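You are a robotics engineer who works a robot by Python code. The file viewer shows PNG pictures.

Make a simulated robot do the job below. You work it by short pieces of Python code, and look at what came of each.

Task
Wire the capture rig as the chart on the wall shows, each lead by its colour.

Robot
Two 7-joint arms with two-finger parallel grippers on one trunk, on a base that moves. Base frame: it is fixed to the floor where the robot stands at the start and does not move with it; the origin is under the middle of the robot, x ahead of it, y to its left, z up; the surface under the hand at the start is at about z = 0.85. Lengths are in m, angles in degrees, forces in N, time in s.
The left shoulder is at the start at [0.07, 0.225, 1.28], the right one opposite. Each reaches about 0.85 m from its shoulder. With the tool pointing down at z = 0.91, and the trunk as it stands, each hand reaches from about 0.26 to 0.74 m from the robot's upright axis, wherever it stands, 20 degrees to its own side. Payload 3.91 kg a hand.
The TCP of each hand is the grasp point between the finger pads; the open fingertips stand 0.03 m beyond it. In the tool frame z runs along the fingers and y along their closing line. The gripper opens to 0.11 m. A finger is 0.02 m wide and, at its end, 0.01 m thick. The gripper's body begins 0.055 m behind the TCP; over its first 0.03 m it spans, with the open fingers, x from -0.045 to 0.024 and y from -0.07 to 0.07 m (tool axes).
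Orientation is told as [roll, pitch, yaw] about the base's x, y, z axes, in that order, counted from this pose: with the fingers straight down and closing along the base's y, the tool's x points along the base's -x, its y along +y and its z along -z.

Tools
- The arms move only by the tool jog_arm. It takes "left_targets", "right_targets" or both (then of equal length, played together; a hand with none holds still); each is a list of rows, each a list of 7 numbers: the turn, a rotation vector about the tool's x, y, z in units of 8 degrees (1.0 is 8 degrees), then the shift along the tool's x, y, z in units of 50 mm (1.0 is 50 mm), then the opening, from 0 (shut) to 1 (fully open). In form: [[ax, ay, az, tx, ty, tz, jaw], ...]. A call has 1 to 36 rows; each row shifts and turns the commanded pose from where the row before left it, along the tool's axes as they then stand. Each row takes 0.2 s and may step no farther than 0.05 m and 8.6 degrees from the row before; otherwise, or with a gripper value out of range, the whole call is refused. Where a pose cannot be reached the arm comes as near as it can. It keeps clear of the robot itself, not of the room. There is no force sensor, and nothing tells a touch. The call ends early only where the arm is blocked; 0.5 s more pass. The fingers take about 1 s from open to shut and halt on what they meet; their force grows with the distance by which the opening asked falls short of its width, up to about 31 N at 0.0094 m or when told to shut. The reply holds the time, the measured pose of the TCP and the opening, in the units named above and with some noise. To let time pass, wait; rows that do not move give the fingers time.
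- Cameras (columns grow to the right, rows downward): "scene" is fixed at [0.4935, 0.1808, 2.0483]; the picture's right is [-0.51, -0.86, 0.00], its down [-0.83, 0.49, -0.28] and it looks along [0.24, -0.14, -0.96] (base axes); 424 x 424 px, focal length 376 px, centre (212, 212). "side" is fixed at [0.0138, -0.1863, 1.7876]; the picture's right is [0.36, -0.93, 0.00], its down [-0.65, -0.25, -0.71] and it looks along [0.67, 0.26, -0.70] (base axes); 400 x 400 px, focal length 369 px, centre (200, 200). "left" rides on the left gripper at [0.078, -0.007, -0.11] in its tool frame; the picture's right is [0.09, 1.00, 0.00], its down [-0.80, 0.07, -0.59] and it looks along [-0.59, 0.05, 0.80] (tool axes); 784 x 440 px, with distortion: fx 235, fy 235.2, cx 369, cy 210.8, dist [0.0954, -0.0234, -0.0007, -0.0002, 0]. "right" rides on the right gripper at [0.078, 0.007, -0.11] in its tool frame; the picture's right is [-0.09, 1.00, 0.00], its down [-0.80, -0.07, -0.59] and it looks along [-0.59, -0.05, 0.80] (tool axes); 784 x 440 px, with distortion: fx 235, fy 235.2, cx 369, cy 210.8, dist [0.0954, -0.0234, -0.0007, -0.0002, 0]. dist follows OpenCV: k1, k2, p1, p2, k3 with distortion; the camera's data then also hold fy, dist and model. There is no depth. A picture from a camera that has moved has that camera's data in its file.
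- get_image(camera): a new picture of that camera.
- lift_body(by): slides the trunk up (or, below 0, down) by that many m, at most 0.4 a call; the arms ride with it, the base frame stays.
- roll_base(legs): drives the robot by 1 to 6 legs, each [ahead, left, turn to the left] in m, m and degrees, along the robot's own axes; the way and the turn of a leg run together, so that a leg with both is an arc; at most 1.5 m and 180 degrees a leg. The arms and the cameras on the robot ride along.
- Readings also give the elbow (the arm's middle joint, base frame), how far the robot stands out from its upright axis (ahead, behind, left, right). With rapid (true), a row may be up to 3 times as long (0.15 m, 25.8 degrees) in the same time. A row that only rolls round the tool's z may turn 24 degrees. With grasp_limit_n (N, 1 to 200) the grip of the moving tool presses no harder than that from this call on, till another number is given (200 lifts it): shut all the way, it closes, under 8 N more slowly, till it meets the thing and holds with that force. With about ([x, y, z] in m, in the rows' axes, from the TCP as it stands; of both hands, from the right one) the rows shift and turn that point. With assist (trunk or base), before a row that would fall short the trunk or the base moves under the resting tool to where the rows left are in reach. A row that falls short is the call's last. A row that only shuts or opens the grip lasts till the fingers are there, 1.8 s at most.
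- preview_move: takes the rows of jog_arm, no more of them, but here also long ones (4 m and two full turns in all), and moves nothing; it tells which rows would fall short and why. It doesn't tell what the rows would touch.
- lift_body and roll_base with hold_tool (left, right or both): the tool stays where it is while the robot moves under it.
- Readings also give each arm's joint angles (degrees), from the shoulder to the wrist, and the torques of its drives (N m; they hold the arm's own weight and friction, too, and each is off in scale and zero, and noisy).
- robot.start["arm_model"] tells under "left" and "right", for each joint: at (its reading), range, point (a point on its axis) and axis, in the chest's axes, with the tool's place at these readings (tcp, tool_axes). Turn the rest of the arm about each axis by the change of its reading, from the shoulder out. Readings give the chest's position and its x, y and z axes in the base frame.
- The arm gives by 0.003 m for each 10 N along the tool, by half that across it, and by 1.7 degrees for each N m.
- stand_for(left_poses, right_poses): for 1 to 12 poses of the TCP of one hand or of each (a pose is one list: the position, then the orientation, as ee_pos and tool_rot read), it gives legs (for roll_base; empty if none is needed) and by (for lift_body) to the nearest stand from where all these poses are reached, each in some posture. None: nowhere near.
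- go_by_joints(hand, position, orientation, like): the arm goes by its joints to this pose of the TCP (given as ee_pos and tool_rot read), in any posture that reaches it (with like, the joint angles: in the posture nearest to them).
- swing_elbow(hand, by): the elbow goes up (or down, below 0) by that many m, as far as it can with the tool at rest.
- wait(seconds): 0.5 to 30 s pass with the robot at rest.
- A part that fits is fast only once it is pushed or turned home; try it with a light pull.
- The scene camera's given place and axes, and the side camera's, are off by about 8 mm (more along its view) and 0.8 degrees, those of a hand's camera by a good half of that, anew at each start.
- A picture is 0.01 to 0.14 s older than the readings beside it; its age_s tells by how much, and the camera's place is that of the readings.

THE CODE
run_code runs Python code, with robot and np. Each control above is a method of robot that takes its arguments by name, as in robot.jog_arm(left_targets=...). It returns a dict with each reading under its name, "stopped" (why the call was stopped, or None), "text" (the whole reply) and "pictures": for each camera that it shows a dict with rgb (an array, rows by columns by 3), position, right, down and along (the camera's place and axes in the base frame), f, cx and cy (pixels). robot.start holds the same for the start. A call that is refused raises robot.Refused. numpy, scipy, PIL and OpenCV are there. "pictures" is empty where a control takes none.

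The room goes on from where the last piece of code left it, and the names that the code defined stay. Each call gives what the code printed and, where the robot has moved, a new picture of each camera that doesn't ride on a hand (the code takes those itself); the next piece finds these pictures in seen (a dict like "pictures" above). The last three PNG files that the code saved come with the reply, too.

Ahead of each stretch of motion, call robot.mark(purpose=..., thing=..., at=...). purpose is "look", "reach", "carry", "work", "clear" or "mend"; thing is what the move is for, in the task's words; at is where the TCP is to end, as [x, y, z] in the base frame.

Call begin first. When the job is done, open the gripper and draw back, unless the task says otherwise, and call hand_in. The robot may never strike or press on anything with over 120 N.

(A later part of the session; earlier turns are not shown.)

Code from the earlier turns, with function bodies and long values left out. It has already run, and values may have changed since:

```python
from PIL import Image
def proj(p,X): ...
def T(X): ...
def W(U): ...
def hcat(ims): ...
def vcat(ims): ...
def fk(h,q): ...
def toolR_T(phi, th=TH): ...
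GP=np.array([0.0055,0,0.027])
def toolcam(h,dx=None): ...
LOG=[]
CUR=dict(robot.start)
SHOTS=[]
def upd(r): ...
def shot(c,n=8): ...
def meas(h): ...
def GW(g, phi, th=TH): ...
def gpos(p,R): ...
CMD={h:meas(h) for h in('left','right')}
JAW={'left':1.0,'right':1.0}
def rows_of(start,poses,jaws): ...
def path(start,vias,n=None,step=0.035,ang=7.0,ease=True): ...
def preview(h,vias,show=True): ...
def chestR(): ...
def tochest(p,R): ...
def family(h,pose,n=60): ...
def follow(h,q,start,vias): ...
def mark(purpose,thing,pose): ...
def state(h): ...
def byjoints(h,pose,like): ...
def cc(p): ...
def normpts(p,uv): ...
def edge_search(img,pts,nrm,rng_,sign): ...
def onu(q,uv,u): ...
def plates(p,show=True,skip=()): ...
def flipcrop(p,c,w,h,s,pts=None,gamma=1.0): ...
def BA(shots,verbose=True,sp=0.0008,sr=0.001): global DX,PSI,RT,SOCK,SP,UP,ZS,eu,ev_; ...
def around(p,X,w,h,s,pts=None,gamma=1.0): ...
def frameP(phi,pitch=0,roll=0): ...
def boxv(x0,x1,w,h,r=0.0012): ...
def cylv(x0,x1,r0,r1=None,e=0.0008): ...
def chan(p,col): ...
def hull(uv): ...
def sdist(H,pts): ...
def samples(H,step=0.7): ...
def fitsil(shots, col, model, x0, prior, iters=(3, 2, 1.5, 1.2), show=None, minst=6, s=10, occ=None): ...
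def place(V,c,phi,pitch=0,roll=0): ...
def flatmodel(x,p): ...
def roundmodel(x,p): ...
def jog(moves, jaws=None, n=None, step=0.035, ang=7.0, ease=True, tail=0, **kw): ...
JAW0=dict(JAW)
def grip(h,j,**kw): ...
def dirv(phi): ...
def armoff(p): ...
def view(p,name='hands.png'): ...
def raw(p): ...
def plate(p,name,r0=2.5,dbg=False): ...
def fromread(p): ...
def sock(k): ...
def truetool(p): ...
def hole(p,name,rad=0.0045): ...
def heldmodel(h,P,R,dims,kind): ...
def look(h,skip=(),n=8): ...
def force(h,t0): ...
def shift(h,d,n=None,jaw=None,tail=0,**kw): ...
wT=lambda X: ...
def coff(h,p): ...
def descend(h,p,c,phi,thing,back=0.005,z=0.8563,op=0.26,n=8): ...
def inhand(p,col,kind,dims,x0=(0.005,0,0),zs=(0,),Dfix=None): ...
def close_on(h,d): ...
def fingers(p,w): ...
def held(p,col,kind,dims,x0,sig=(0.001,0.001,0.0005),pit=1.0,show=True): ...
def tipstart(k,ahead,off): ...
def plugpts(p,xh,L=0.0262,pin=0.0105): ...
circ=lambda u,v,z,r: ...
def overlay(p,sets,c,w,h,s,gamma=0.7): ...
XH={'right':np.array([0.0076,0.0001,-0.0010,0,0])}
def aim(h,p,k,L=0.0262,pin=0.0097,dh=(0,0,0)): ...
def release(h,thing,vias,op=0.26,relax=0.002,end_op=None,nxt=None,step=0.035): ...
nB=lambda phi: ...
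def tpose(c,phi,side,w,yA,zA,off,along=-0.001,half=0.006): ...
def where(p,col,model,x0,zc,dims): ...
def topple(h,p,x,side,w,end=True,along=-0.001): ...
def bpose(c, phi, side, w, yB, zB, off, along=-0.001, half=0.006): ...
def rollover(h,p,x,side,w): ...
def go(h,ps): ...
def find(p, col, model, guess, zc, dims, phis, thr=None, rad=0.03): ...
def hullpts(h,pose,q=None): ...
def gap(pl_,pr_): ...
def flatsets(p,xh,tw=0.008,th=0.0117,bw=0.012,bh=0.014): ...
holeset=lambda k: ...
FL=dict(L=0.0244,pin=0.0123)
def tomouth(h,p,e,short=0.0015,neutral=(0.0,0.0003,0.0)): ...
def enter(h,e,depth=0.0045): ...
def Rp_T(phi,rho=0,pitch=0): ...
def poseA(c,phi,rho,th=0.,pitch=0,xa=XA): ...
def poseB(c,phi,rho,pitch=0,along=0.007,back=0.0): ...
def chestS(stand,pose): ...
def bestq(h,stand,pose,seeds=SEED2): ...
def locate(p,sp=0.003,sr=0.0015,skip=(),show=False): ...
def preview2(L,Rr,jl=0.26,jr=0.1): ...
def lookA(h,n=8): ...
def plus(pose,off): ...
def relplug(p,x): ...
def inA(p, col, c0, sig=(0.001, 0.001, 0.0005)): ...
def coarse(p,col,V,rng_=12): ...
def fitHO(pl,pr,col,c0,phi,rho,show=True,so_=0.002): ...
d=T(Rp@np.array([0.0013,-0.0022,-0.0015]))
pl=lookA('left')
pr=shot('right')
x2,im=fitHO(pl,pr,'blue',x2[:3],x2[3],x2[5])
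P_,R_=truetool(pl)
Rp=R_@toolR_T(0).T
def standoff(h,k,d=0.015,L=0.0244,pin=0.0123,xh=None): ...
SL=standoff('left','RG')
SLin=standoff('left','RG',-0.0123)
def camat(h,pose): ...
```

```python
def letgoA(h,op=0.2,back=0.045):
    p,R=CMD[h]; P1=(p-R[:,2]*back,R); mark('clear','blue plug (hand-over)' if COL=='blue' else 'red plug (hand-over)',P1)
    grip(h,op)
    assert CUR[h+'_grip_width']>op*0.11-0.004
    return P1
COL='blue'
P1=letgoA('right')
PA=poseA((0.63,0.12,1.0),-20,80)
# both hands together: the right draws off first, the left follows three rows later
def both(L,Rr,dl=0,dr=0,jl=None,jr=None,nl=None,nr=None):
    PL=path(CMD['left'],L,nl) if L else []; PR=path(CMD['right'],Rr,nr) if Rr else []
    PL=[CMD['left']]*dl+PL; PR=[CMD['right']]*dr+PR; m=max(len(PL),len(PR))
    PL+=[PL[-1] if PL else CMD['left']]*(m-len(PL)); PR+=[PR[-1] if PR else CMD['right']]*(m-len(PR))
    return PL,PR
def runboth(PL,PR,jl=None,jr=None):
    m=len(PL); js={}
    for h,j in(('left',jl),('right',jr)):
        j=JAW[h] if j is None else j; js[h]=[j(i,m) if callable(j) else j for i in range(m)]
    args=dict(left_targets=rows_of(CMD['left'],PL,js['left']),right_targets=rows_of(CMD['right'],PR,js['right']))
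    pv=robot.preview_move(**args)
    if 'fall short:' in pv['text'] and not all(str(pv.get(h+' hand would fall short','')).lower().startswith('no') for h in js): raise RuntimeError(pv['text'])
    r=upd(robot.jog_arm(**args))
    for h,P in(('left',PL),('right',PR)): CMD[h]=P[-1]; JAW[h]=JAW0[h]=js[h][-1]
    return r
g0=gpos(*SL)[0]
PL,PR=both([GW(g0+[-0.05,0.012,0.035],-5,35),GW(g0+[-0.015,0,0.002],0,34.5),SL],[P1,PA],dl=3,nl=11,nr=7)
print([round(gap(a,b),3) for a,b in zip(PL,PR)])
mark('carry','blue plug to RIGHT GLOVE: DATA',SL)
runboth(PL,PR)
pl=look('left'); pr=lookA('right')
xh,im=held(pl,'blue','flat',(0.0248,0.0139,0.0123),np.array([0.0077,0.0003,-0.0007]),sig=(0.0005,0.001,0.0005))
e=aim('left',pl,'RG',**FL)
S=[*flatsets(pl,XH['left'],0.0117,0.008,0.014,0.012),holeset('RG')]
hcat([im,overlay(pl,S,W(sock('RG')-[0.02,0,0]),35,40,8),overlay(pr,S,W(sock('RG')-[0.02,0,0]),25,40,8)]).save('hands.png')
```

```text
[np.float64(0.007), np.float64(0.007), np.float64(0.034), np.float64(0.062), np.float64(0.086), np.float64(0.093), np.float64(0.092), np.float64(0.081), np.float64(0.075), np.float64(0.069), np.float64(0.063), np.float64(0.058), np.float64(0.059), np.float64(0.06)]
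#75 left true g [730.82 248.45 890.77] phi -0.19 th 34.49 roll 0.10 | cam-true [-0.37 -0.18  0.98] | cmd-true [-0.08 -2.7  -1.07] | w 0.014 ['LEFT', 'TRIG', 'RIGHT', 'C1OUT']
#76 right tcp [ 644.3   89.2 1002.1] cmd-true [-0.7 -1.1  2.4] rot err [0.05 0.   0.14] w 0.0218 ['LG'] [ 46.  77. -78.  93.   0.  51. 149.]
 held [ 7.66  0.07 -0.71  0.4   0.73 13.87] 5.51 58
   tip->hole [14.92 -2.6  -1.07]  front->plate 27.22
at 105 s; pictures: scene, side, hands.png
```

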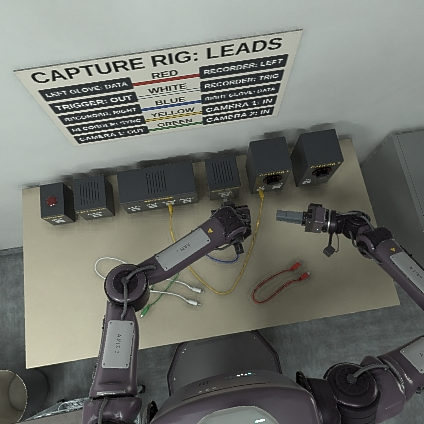

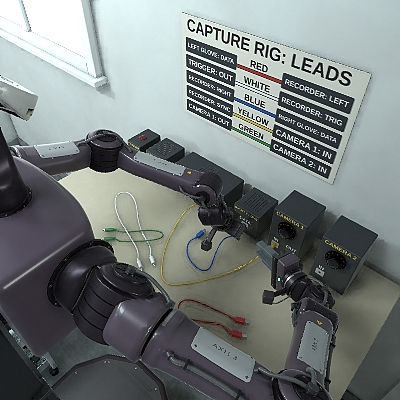

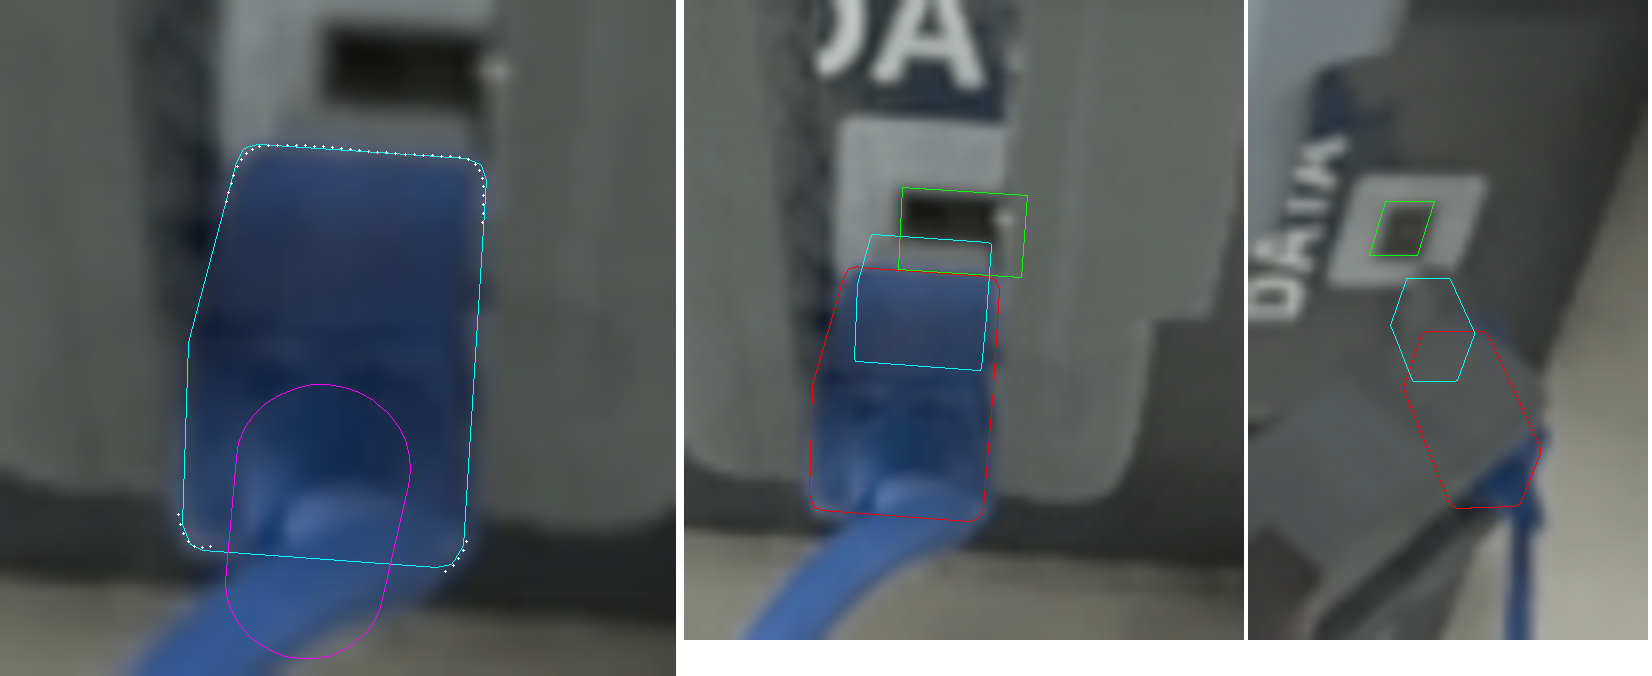

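```python
XH['left']=np.array([0.0077,0.0001,-0.0007,0.2,0.6])
def tomouth2(h,p,e,k=0.3,short=0.0015):
    c=coff(h,p); d=e-k*c; P_,R=CMD[h]
    return jog({h:[(P_+W([d[0]*0.4,d[1],d[2]]),R),(P_+W([d[0]-short,d[1],d[2]]),R)]},n=4)
e=aim('left',pl,'RG',**FL)
mark('carry','blue plug to RIGHT GLOVE: DATA',SLin)
tomouth2('left',pl,e)
T0=np.array(CUR['left_joint torques'])
pl=look('left'); pr=shot('right')
e=aim('left',pl,'RG',**FL)
S=[*flatsets(pl,XH['left'],0.0117,0.008,0.014,0.012),holeset('RG')]
c=W(sock('RG')-[0.01,0,0])
hcat([overlay(pl,S,c,30,36,10),overlay(pl,[],c,30,36,10),overlay(pr,[],c,20,36,10)]).save('hands.png')
```

```text
tip->hole [14.92 -2.59 -1.11]  front->plate 27.22
#77 left true g [743.01 245.77 889.89] phi -0.19 th 34.53 roll 0.17 | cam-true [1.32 0.69 0.06] | cmd-true [ 1.18 -1.79 -0.98] | w 0.014 ['LEFT', 'TRIG', 'RIGHT', 'C1OUT']
   tip->hole [ 2.74  0.1  -0.25]  front->plate 15.03
at 106 s; pictures: scene, side, hands.png
```

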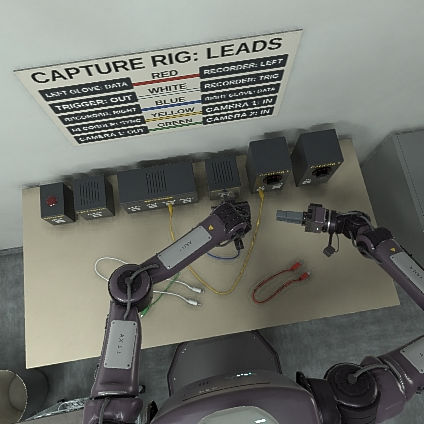

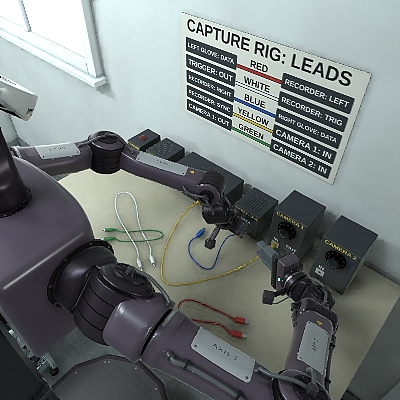

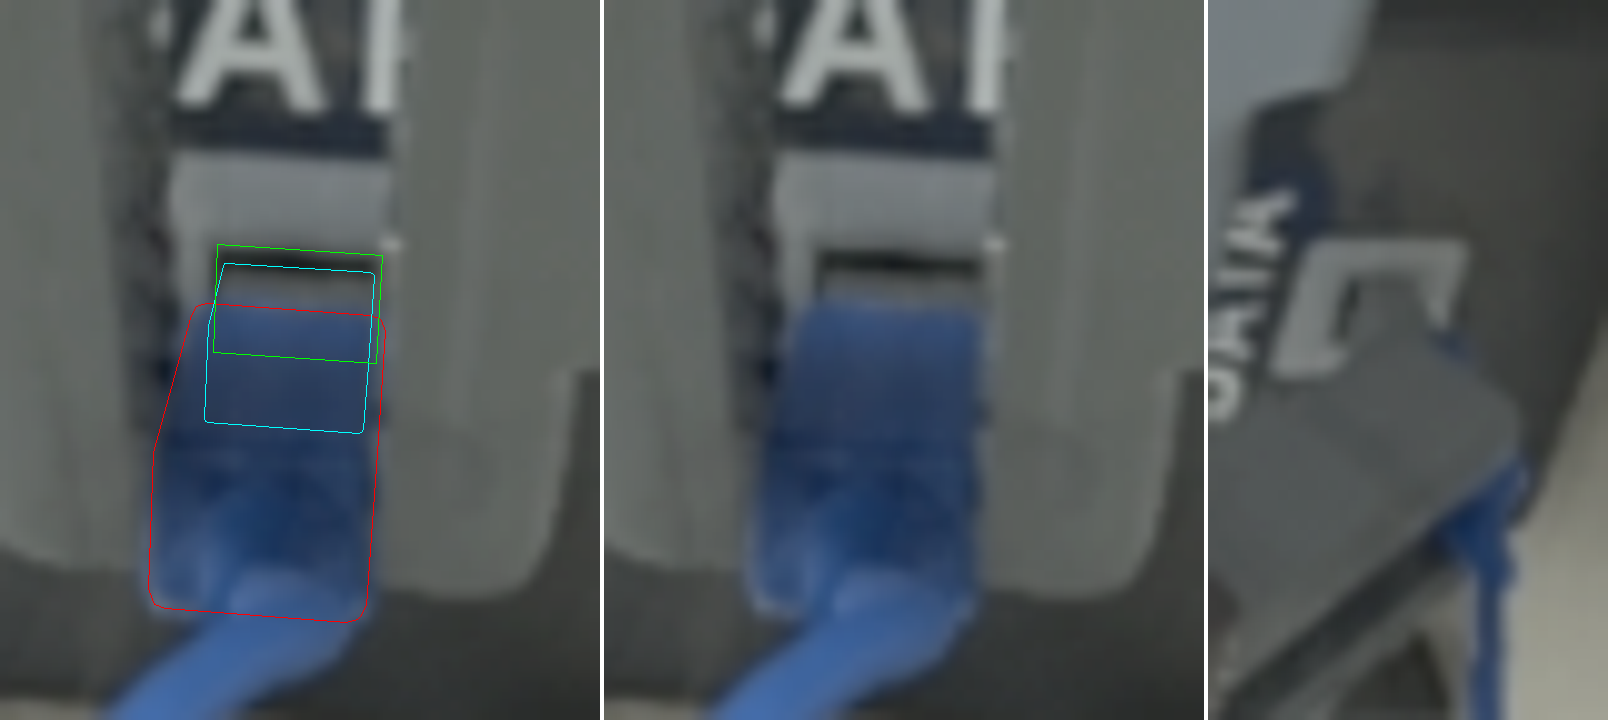

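```python
mark('work','blue plug into RIGHT GLOVE: DATA',SLin)
enter('left',np.array([e[0],0.0001,-0.0001]),0.0055)
pl=look('left'); pr=shot('right'); print('force',np.round(force('left',T0),1))
e=aim('left',pl,'RG',**FL)
S=[*flatsets(pl,XH['left'],0.0117,0.008,0.014,0.012),holeset('RG')]
hcat([overlay(pl,S,c,30,36,10),overlay(pl,[],c,30,36,10),overlay(pr,[],c,20,36,10)]).save('hands.png')
```

```text
#79 left true g [748.63 245.93 890.23] phi -0.21 th 34.64 roll 0.31 | cam-true [ 1.53 -1.03  0.8 ] | cmd-true [ 3.79 -1.86 -1.42] | w 0.014 ['LEFT', 'TRIG', 'RIGHT', 'C1OUT']
force [ 4.4 -1.4 -3.4]
   tip->hole [-2.89 -0.06 -0.66]  front->plate 9.41
at 107 s; pictures: scene, side, hands.png
```

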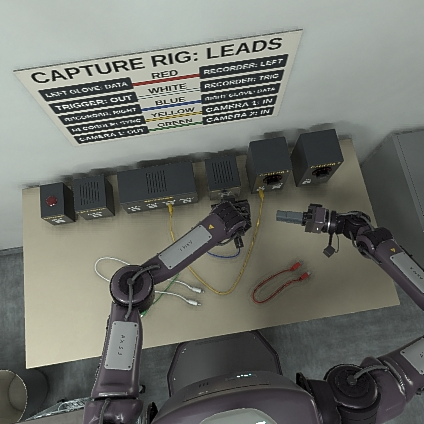

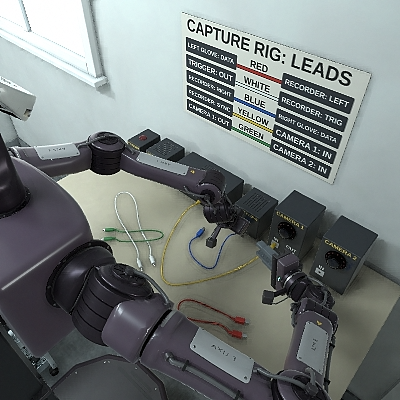

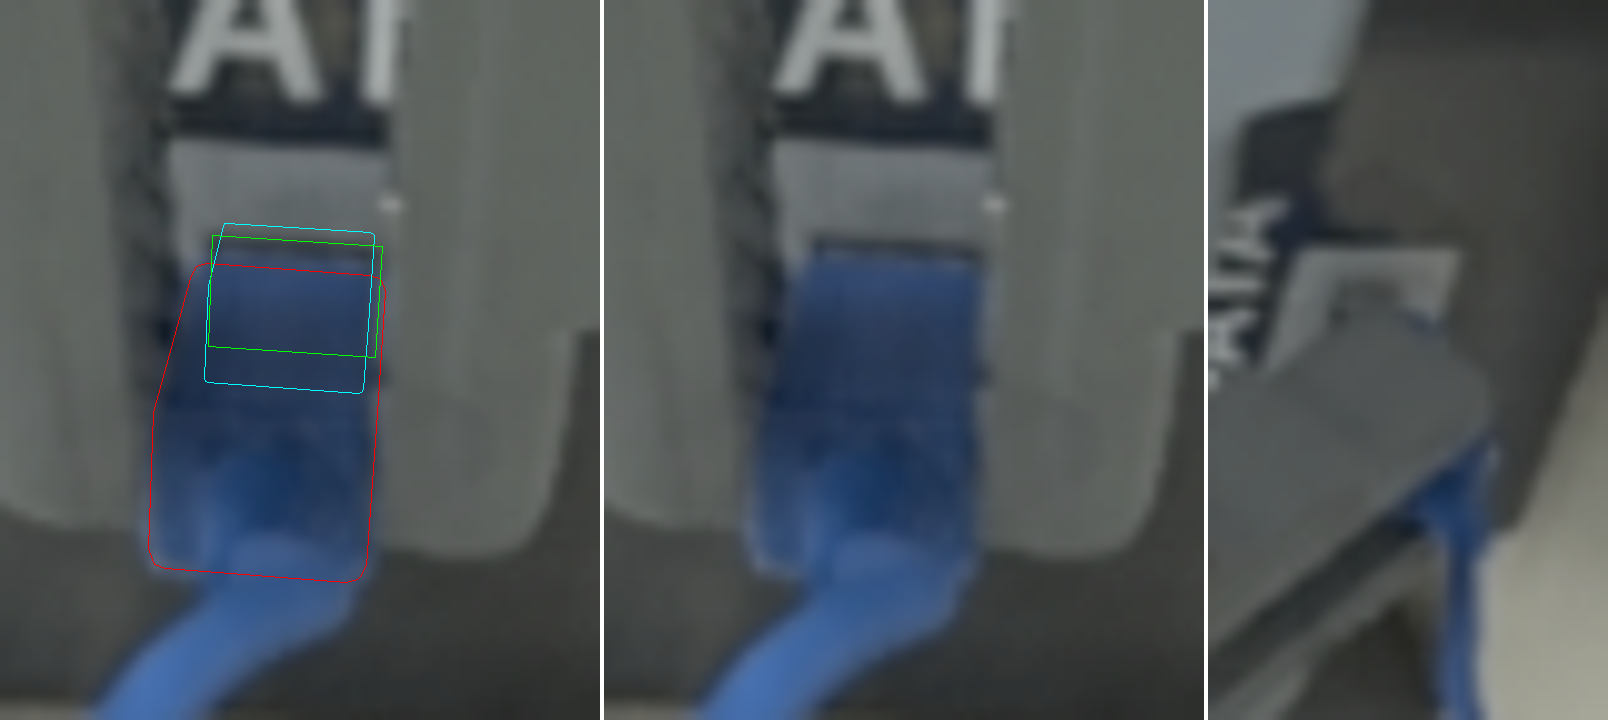

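```python
shift('left',[0.007,0.0003,0.0004],n=4)
pl=look('left'); pr=shot('right'); print('force',np.round(force('left',T0),1))
xh,im=held(pl,'blue','flat',(0.0248,0.0139,0.0123),np.array([0.0077,0.0003,-0.0007]),sig=(0.0005,0.001,0.0005))
e=aim('left',pl,'RG',**FL)
S=[*flatsets(pl,XH['left'],0.0117,0.008,0.014,0.012),holeset('RG')]
hcat([overlay(pl,S,c,30,36,10),overlay(pl,[],c,30,36,10),overlay(pr,[],c,20,36,10)]).save('hands.png')
```

```text
#81 left true g [753.57 245.99 890.44] phi -0.27 th 34.40 roll 0.25 | cam-true [0.79 0.51 0.41] | cmd-true [ 5.84 -1.61 -1.23] | w 0.014 ['TRIG', 'RIGHT', 'C1OUT']
force [ 4.6  0.  -2. ]
 held [ 7.74  0.14 -0.5   0.84  1.86 13.86] 4.11 58
   tip->hole [-7.83 -0.08 -0.73]  front->plate 4.47
at 108 s; pictures: scene, side, hands.png
```

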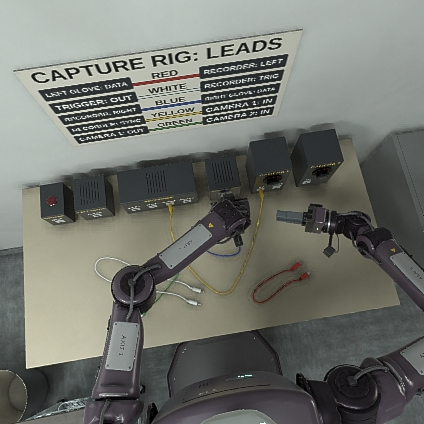

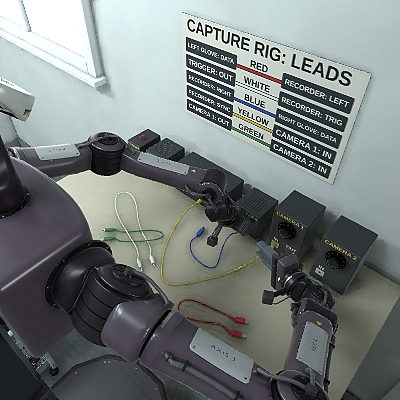

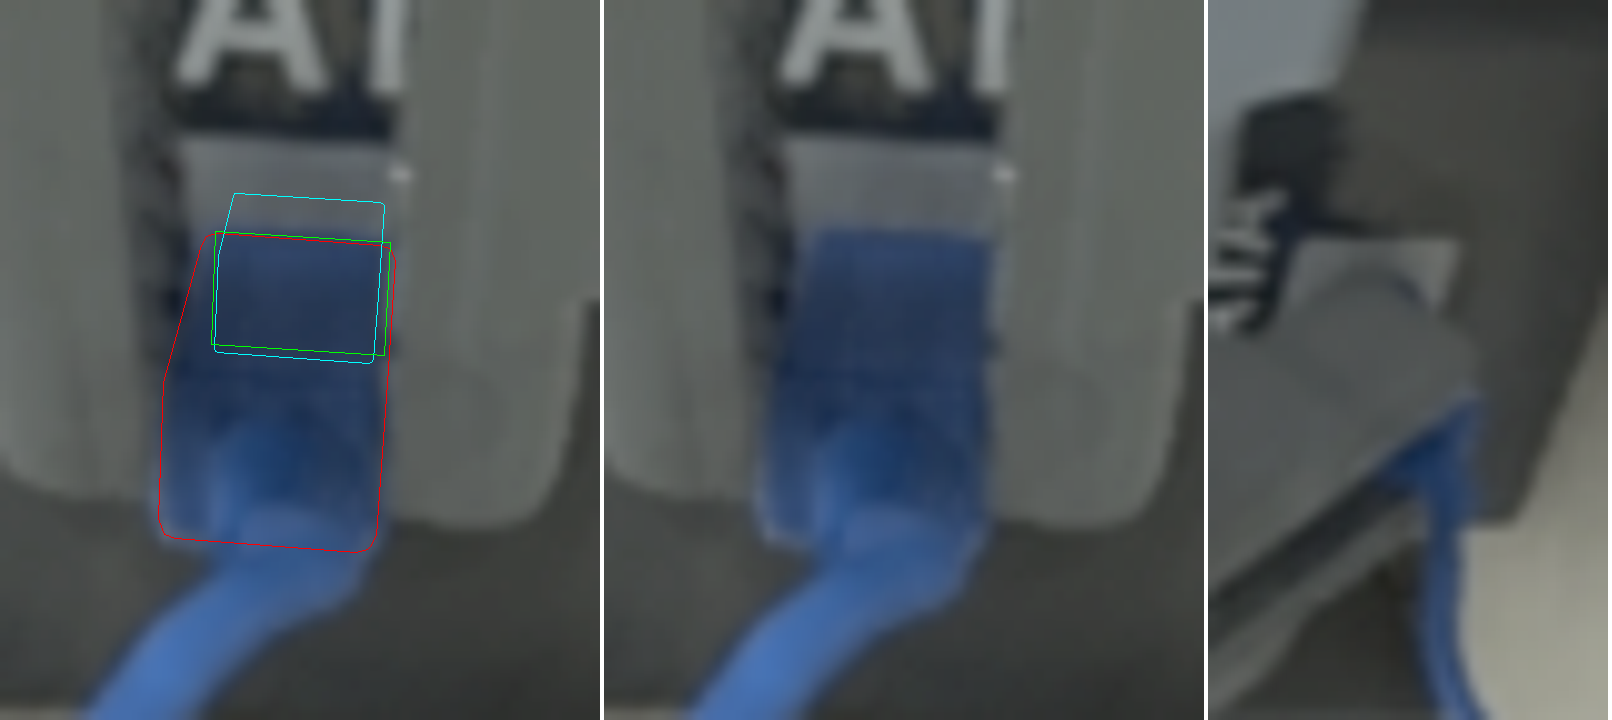

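```python
shift('left',[0.011,0.0003,0.0003],n=5)
pl=look('left'); pr=shot('right'); print('force',np.round(force('left',T0),1))
xh,im=held(pl,'blue','flat',(0.0248,0.0139,0.0123),np.array([0.0077,0.0003,-0.0007]),sig=(0.0008,0.001,0.0005))
e=aim('left',pl,'RG',**FL)
S=[*flatsets(pl,XH['left'],0.0117,0.008,0.014,0.012),holeset('RG')]
hcat([overlay(pl,S,c,30,36,10),overlay(pl,[],c,30,36,10),overlay(pr,[],c,20,36,10)]).save('hands.png')
```

```text
#83 left true g [754.7  245.91 891.05] phi -0.39 th 33.06 roll 0.56 | cam-true [1.52 2.1  0.06] | cmd-true [15.72 -1.23 -1.54] | w 0.014 ['TRIG', 'RIGHT', 'C1OUT']
force [21.1 -4.6 -4.1]
 held [ 7.7   0.19 -0.53  1.15  2.15 13.87] 5.38 59
   tip->hole [-8.93  0.06 -0.58]  front->plate 3.37
at 109 s; pictures: scene, side, hands.png
```

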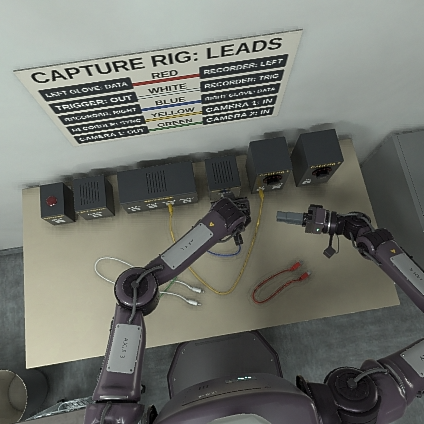

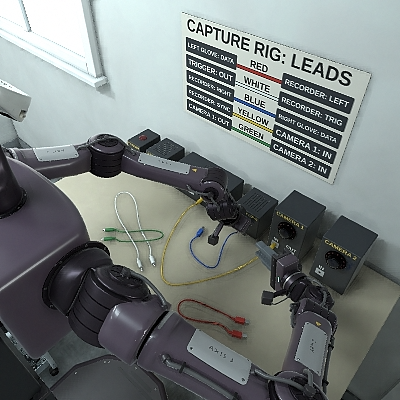

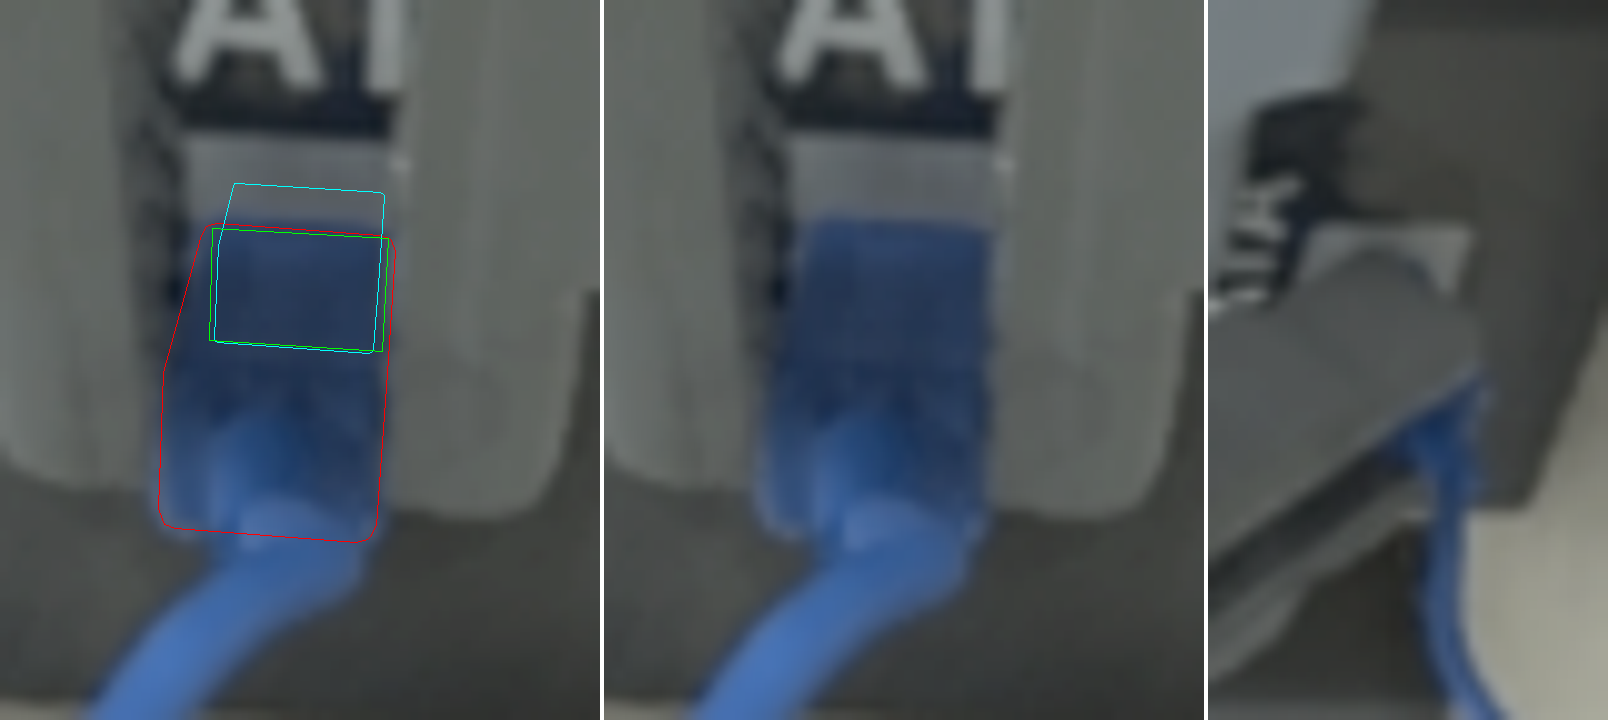

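```python
g,phi,th,_=gpos(*CMD['left'])
jog({'left':[GW(g+[0.0045,0.0012,0.0012],phi+0.2,th+1.3)]},n=4)
pl=look('left'); pr=shot('right'); print('force',np.round(force('left',T0),1))
xh,im=held(pl,'blue','flat',(0.0248,0.0139,0.0123),np.array([0.0077,0.0003,-0.0007]),sig=(0.0015,0.001,0.0005))
e=aim('left',pl,'RG',**FL)
S=[*flatsets(pl,XH['left'],0.0117,0.008,0.014,0.012),holeset('RG')]
hcat([overlay(pl,S,c,30,36,10),overlay(pl,[],c,30,36,10),overlay(pr,[],c,20,36,10)]).save('hands.png')
```

```text
#85 left true g [758.17 245.83 890.48] phi -0.32 th 33.76 roll 0.44 | cam-true [ 0.7  -0.2   0.35] | cmd-true [16.75  0.05  0.23] | w 0.0141 ['TRIG', 'RIGHT', 'C1OUT']
force [22.1 -3.5 -0.1]
 held [ 4.76  0.15 -0.4   0.89  0.5  14.01] 6.52 59
   tip->hole [-12.41   0.11  -0.41]  front->plate -0.11
at 110 s; pictures: scene, side, hands.png
```

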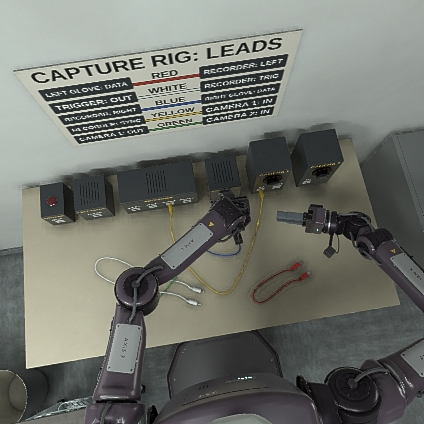

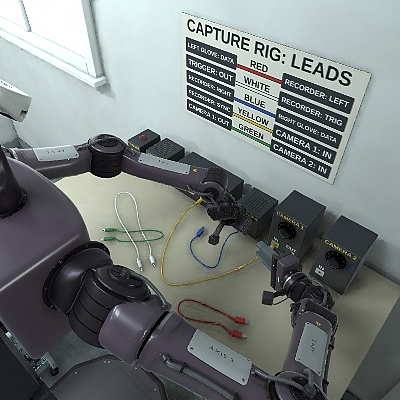

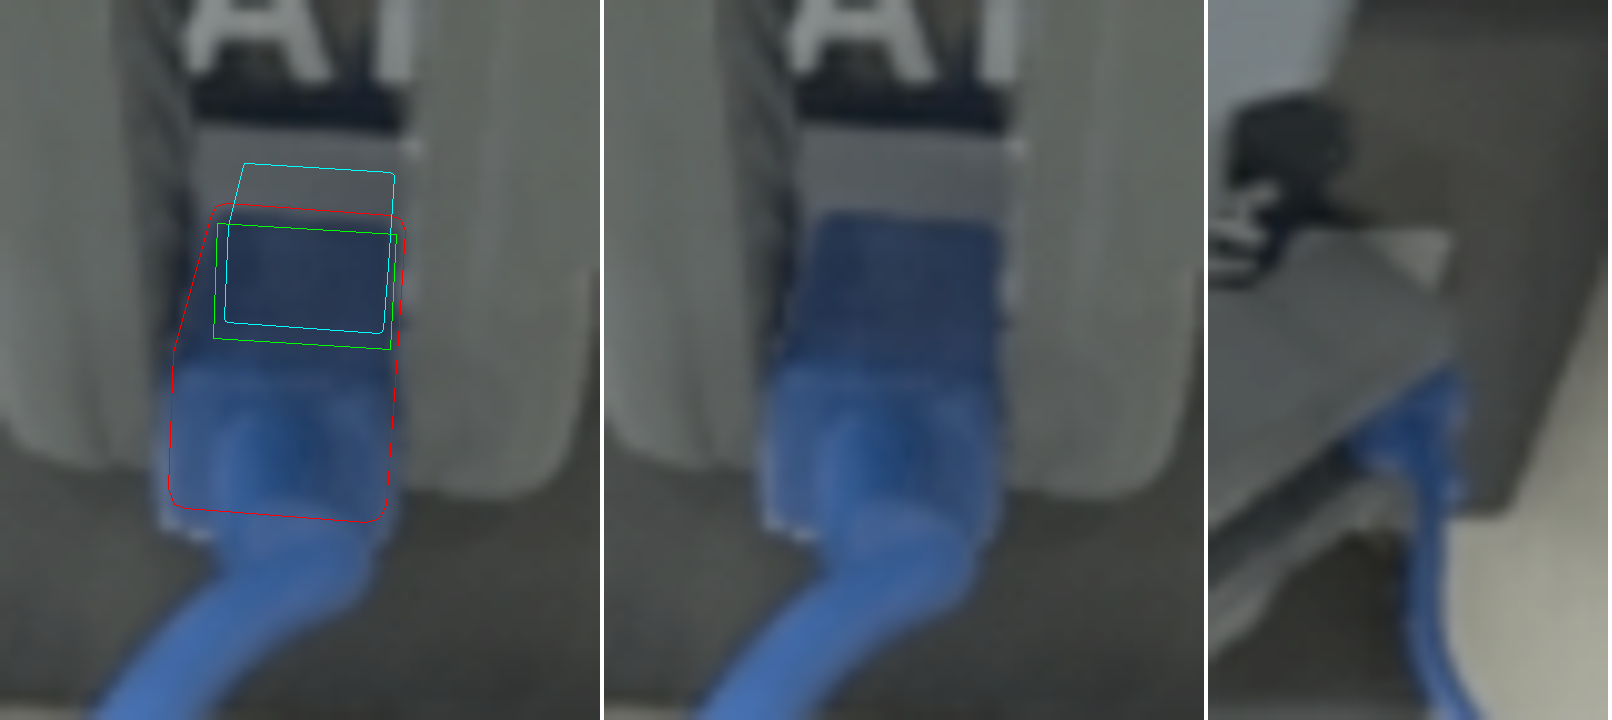

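```python
for p in SHOTS:
    if 'g' in p and p['g'][0]>0.735: print(p['id'],p['cam'],p['t'],np.round(p['g']*1e3,1),p['w'])
sd=shot('side'); sc=shot('scene')
a=Image.fromarray(pl['rgb'][::-1,::-1]); b=Image.fromarray(pr['rgb'][::-1,::-1])
vcat([a,b]).resize((1176,1320),Image.LANCZOS).save('hands.png')
```

```text
10 left 14.4 [749.9 424.3 889.1] 0.0103
11 left 15.0 [750.4 426.2 888.7] 0.0104
12 left 15.8 [752.5 426.3 889. ] 0.0104
13 left 16.6 [754.3 426.3 889. ] 0.0104
14 left 17.5 [758.6 426.3 889.2] 0.0104
15 left 18.0 [758.7 426.3 889.1] 0.0104
16 left 18.9 [758.7 426.2 888.4] 0.0104
17 left 19.5 [758.6 426.3 888.4] 0.0104
23 right 32.1 [736.5 127.9 891.3] 0.0108
25 right 33.2 [747.3 129.1 888.4] 0.0108
27 right 34.3 [751.  129.  889.9] 0.0108
29 right 35.5 [759.1 129.  889.7] 0.0109
31 right 36.3 [759.5 129.  889.2] 0.0107
48 left 65.7 [747.3 371.  887.3] 0.0117
50 left 66.9 [748.3 371.3 888.1] 0.0117
52 left 67.8 [748.2 371.  888.3] 0.0117
54 left 68.7 [747.3 371.1 890.8] 0.0117
55 left 69.8 [748.1 371.7 888. ] 0.0117
57 left 71.5 [748.  371.7 890. ] 0.0117
59 left 72.7 [748.1 370.6 887.8] 0.0117
77 left 105.6 [743.  245.8 889.9] 0.014
79 left 106.8 [748.6 245.9 890.2] 0.014
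81 left 107.9 [753.6 246.  890.4] 0.014
83 left 109.0 [754.7 245.9 891. ] 0.014
85 left 110.2 [758.2 245.8 890.5] 0.0141
at 110 s; pictures: hands.png
```

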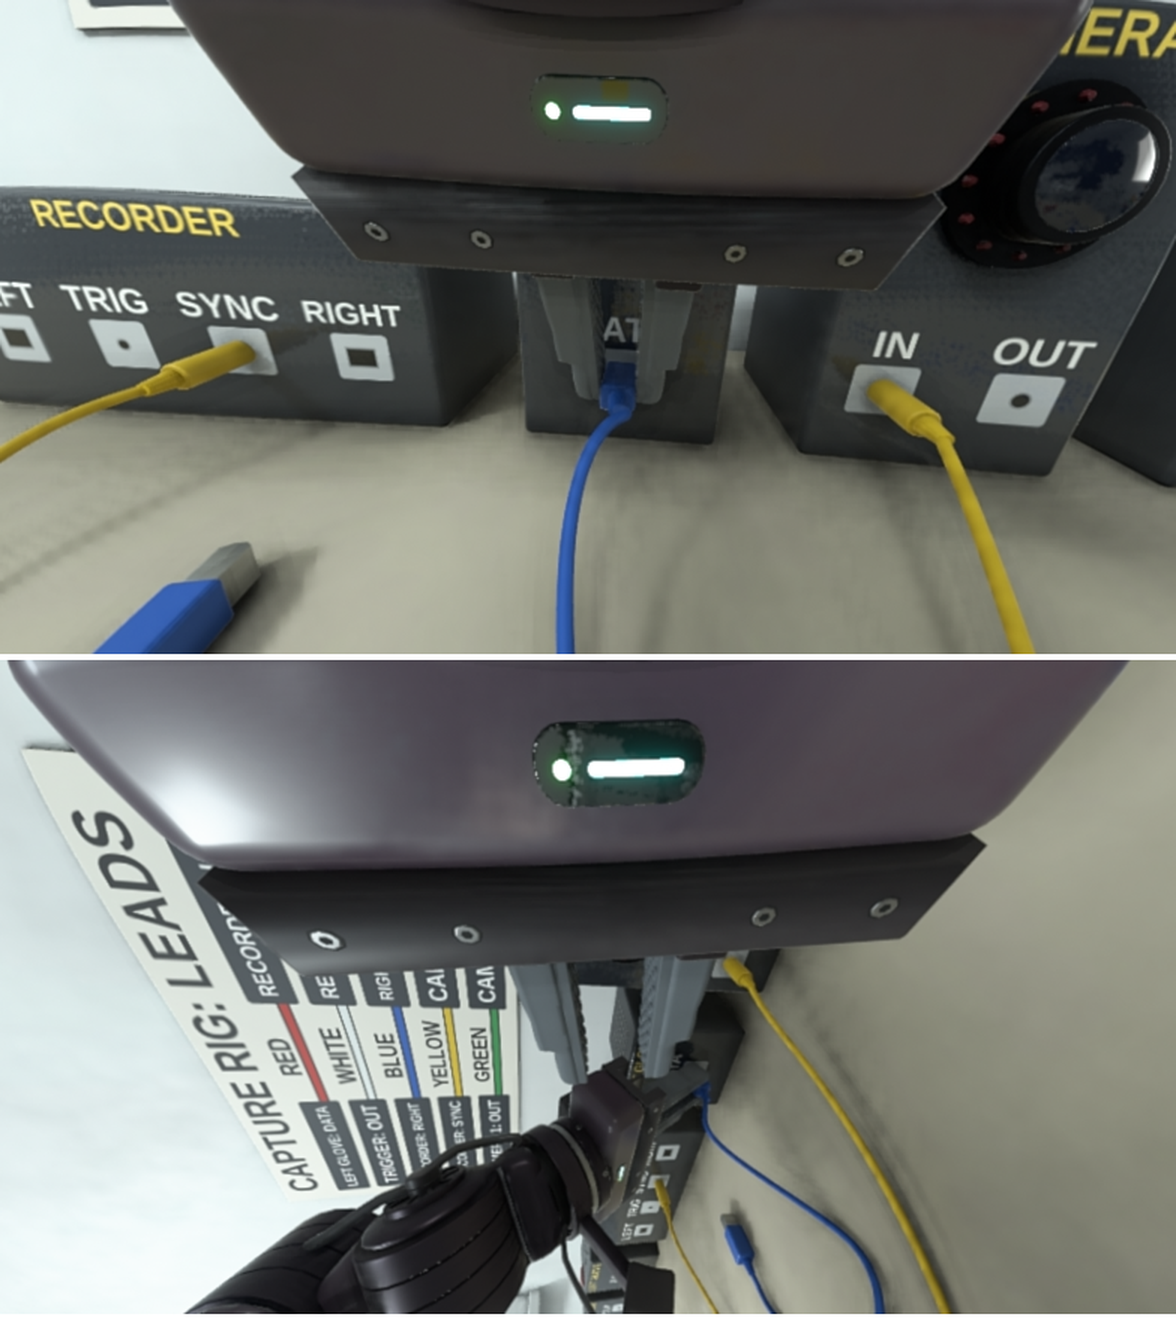

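```python
def forceL(h,L,L0):
    q=np.array(L[h+'_joint angles']); J=fk(h,q)[2]; dt=np.array(L[h+'_joint torques'])-np.array(L0[h+'_joint torques'])
    C_=np.array(L['chest axes']).T
    F=np.linalg.lstsq(J[:3].T,dt,rcond=None)[0]; Wr=np.linalg.lstsq(J.T,dt,rcond=None)[0]
    return T(C_@F),T(C_@Wr[:3]),T(C_@Wr[3:])
byt={round(L['clock'],1):L for L in LOG if 'clock' in L}
for h,ids in(('left',[10,11,12,13,14,15,16,17]),('right',[25,27,29,31]),('left',[77,79,81,83,85])):
    L0=byt[round(SHOTS[ids[0]]['t'],1)]
    for i in ids:
        p=SHOTS[i]; L=byt[round(p['t'],1)]; F,F6,M=forceL(h,L,L0)
        print(i,h,np.round(p['g']*1e3,1),'F',np.round(F,1),'F6',np.round(F6,1),'M',np.round(M,2),'chest',np.round(T(L['chest position'])*1e3,1),L['robot x, y, heading'])
    print()
hcat([overlay(pl,[],W(sock('SYNC')-[0.01,0,0]),40,25,9),overlay(pl,[],W(sock('C1IN')-[0.01,0,0]),40,25,9)]).save('hands.png')
overlay(pl,[],W([0.685,0.335,0.857]),60,45,10).save('b1.png')
```

```text
10 left [749.9 424.3 889.1] F [0. 0. 0.] F6 [0. 0. 0.] M [0. 0. 0.] chest [ 140.8  196.8 1282.6] [0.1948, 0.1369, -31.6]
11 left [750.4 426.2 888.7] F [-2.6  1.4  0.2] F6 [-2.7  1.8 -0.1] M [-0.15 -0.15 -0.12] chest [ 140.8  196.6 1282.7] [0.1948, 0.1369, -31.6]
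12 left [752.5 426.3 889. ] F [3.4 1.2 1.1] F6 [4.1 1.2 2.4] M [-0.2   0.91  0.12] chest [ 139.6  195.9 1282.9] [0.1947, 0.1369, -31.6]
13 left [754.3 426.3 889. ] F [ 7.7  0.6 -1.1] F6 [ 8.8 -0.3  0.7] M [0.24 1.18 0.34] chest [ 138.4  196.  1280.6] [0.1947, 0.1369, -31.6]
14 left [758.6 426.3 889.2] F [12.1  0.2 -0.6] F6 [13.4 -0.6  1.5] M [0.18 1.4  0.39] chest [ 135.5  196.1 1278.8] [0.1947, 0.1369, -31.6]
15 left [758.7 426.3 889.1] F [17.5 -0.9 -3. ] F6 [19.  -1.7 -0.8] M [0.1  1.59 0.38] chest [ 133.7  195.9 1279.8] [0.1946, 0.1369, -31.6]
16 left [758.7 426.2 888.4] F [-4.3  0.4 -0.2] F6 [-3.9  0.4 -0.4] M [ 0.16 -0.05 -0.12] chest [ 142.1  196.1 1279.1] [0.1952, 0.1367, -31.7]
17 left [758.6 426.3 888.4] F [-8.7  1.7  2.6] F6 [-8.8  1.9  2.4] M [-0.04 -0.13 -0.08] chest [ 142.9  196.9 1279.6] [0.195, 0.1367, -31.7]

25 right [747.3 129.1 888.4] F [0. 0. 0.] F6 [0. 0. 0.] M [0. 0. 0.] chest [ 140.3  197.3 1280.1] [0.1948, 0.1368, -31.6]
27 right [751.  129.  889.9] F [ 7.   0.6 -2.2] F6 [ 7.3  0.9 -1.8] M [-0.16  0.28 -0.07] chest [ 139.7  198.  1279.4] [0.1948, 0.1369, -31.6]
29 right [759.1 129.  889.7] F [31.4  3.4 -7.2] F6 [ 29.8   4.1 -11.3] M [-0.33 -2.91 -0.35] chest [ 135.9  196.2 1279.9] [0.1945, 0.137, -31.7]
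31 right [759.5 129.  889.2] F [-3.1 -1.8  0.6] F6 [-3.  -1.9  0.8] M [0.04 0.12 0.06] chest [ 141.2  196.3 1279.8] [0.1953, 0.1367, -31.6]

77 left [743.  245.8 889.9] F [0. 0. 0.] F6 [0. 0. 0.] M [0. 0. 0.] chest [ 137.   340.1 1281.6] [0.2464, 0.2728, -19.9]
79 left [748.6 245.9 890.2] F [ 4.4 -1.4 -3.4] F6 [ 4.  -0.  -3.7] M [-0.47 -0.31 -0.5 ] chest [ 136.   340.2 1281.6] [0.2463, 0.2729, -19.9]
81 left [753.6 246.  890.4] F [ 4.6  0.  -2. ] F6 [ 2.6  3.2 -3.1] M [-0.91 -1.44 -1.1 ] chest [ 135.5  340.  1281.6] [0.2463, 0.2728, -19.9]
83 left [754.7 245.9 891. ] F [21.1 -4.6 -4.1] F6 [21.5 -5.  -5.2] M [ 0.28 -0.62 -0.28] chest [ 130.8  341.7 1282.7] [0.2461, 0.273, -19.9]
85 left [758.2 245.8 890.5] F [22.1 -3.5 -0.1] F6 [21.5 -2.9 -1.4] M [ 0.04 -1.08 -0.5 ] chest [ 130.5  340.3 1281.8] [0.2463, 0.2728, -19.9]
at 110 s; pictures: hands.png, b1.png
```

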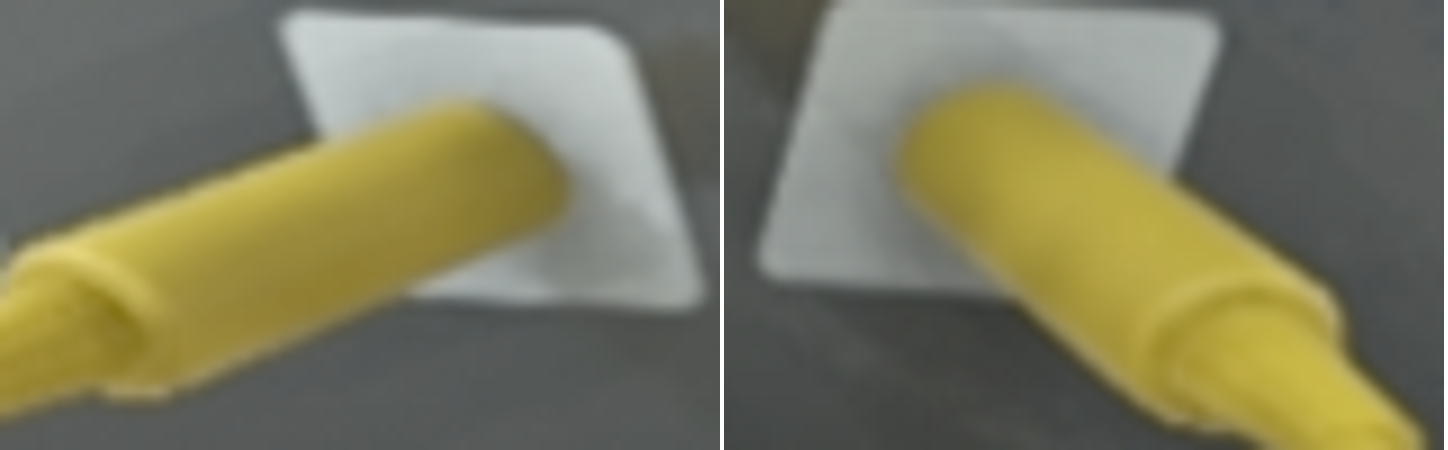

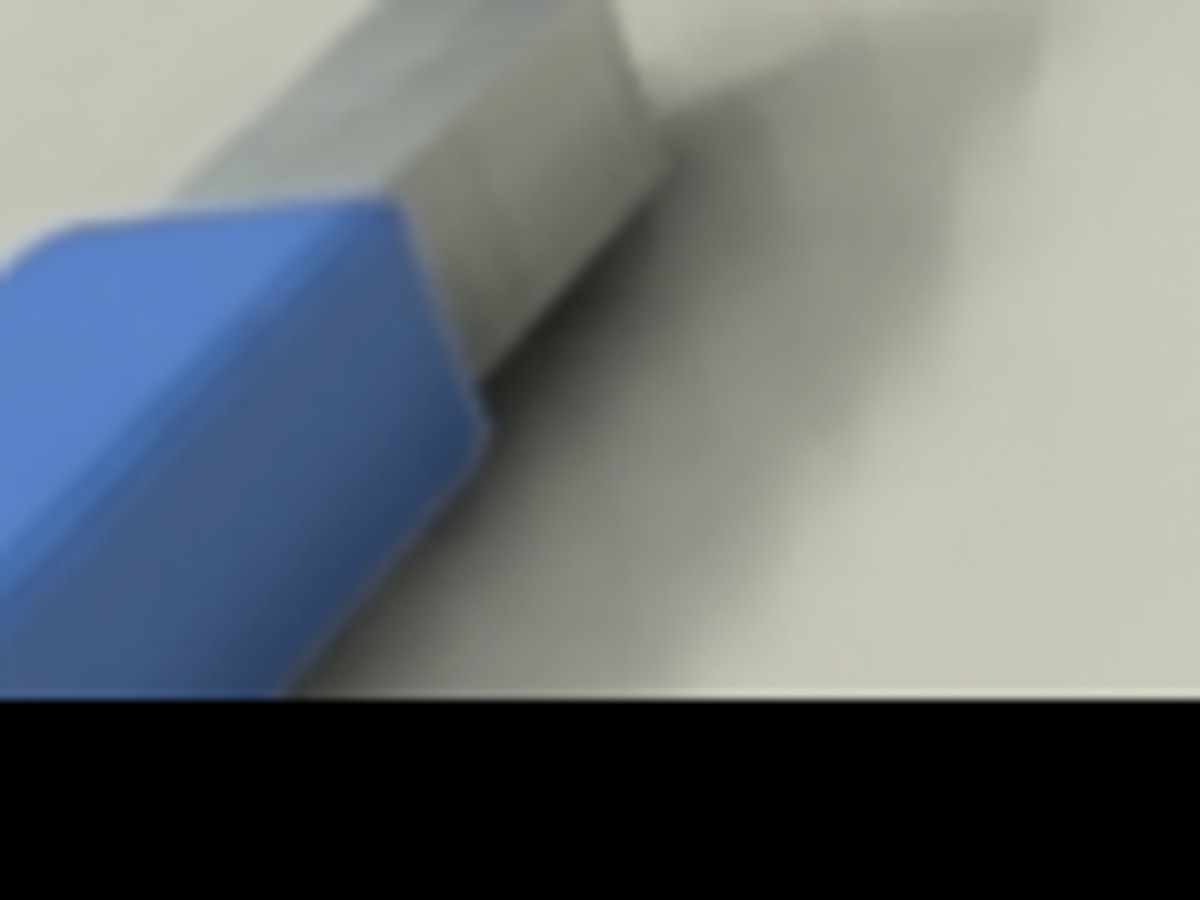

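```python
def seatfit(p,k,col,kind,L,D,H=None,gap0=0.001,show=True):
    s=sock(k)
    def m(x,_):
        c=s+[-x[0]-L/2,x[1],x[2]]; Rq=frameP(x[3],x[4])
        V=cylv(-L/2,L/2,D/2) if kind=='round' else boxv(-L/2,L/2,D,H)
        return W(V@Rq.T+c),[W(cylv(-L/2-0.013,-L/2,0.0035,0.0042)@Rq.T+c)]
    x,so,im=fitsil([p],col,m,[gap0,1e-5,1e-5,0.01,0.01],lambda x:[x[1]/0.0002,x[2]/0.0002,x[3]/1.5,x[4]/1.5],show=show,iters=(3,2,1.5,1.2))
    print(k,'gap %.2f'%(x[0]*1e3),np.round(x[1:]*[1e3,1e3,1,1],2),round(so.cost,1),len(so.fun)); return x,im
ims=[]
for p in(SHOTS[75],SHOTS[81],pl):
    for k in('SYNC','C1IN'):
        x,im=seatfit(p,k,'yellow','round',0.0262,0.011); ims.append(im.resize((400,400)))
vcat([hcat(ims[0::2]),hcat(ims[1::2])]).save('hands.png')
```

```text
SYNC gap 2.67 [-2.62  0.18 -0.54  3.42] 32.2 142
C1IN gap 2.91 [2.24 0.77 0.63 1.96] 28.9 123
SYNC gap 5.20 [-6.3   1.55  2.07  2.55] 56.0 179
C1IN gap 5.65 [ 4.67  2.33 -1.89  0.36] 43.0 150
SYNC gap 5.49 [-7.    1.85  3.08  2.08] 60.4 186
C1IN gap 6.09 [ 5.2   2.76 -2.17 -0.05] 46.7 158
at 110 s; pictures: hands.png
```

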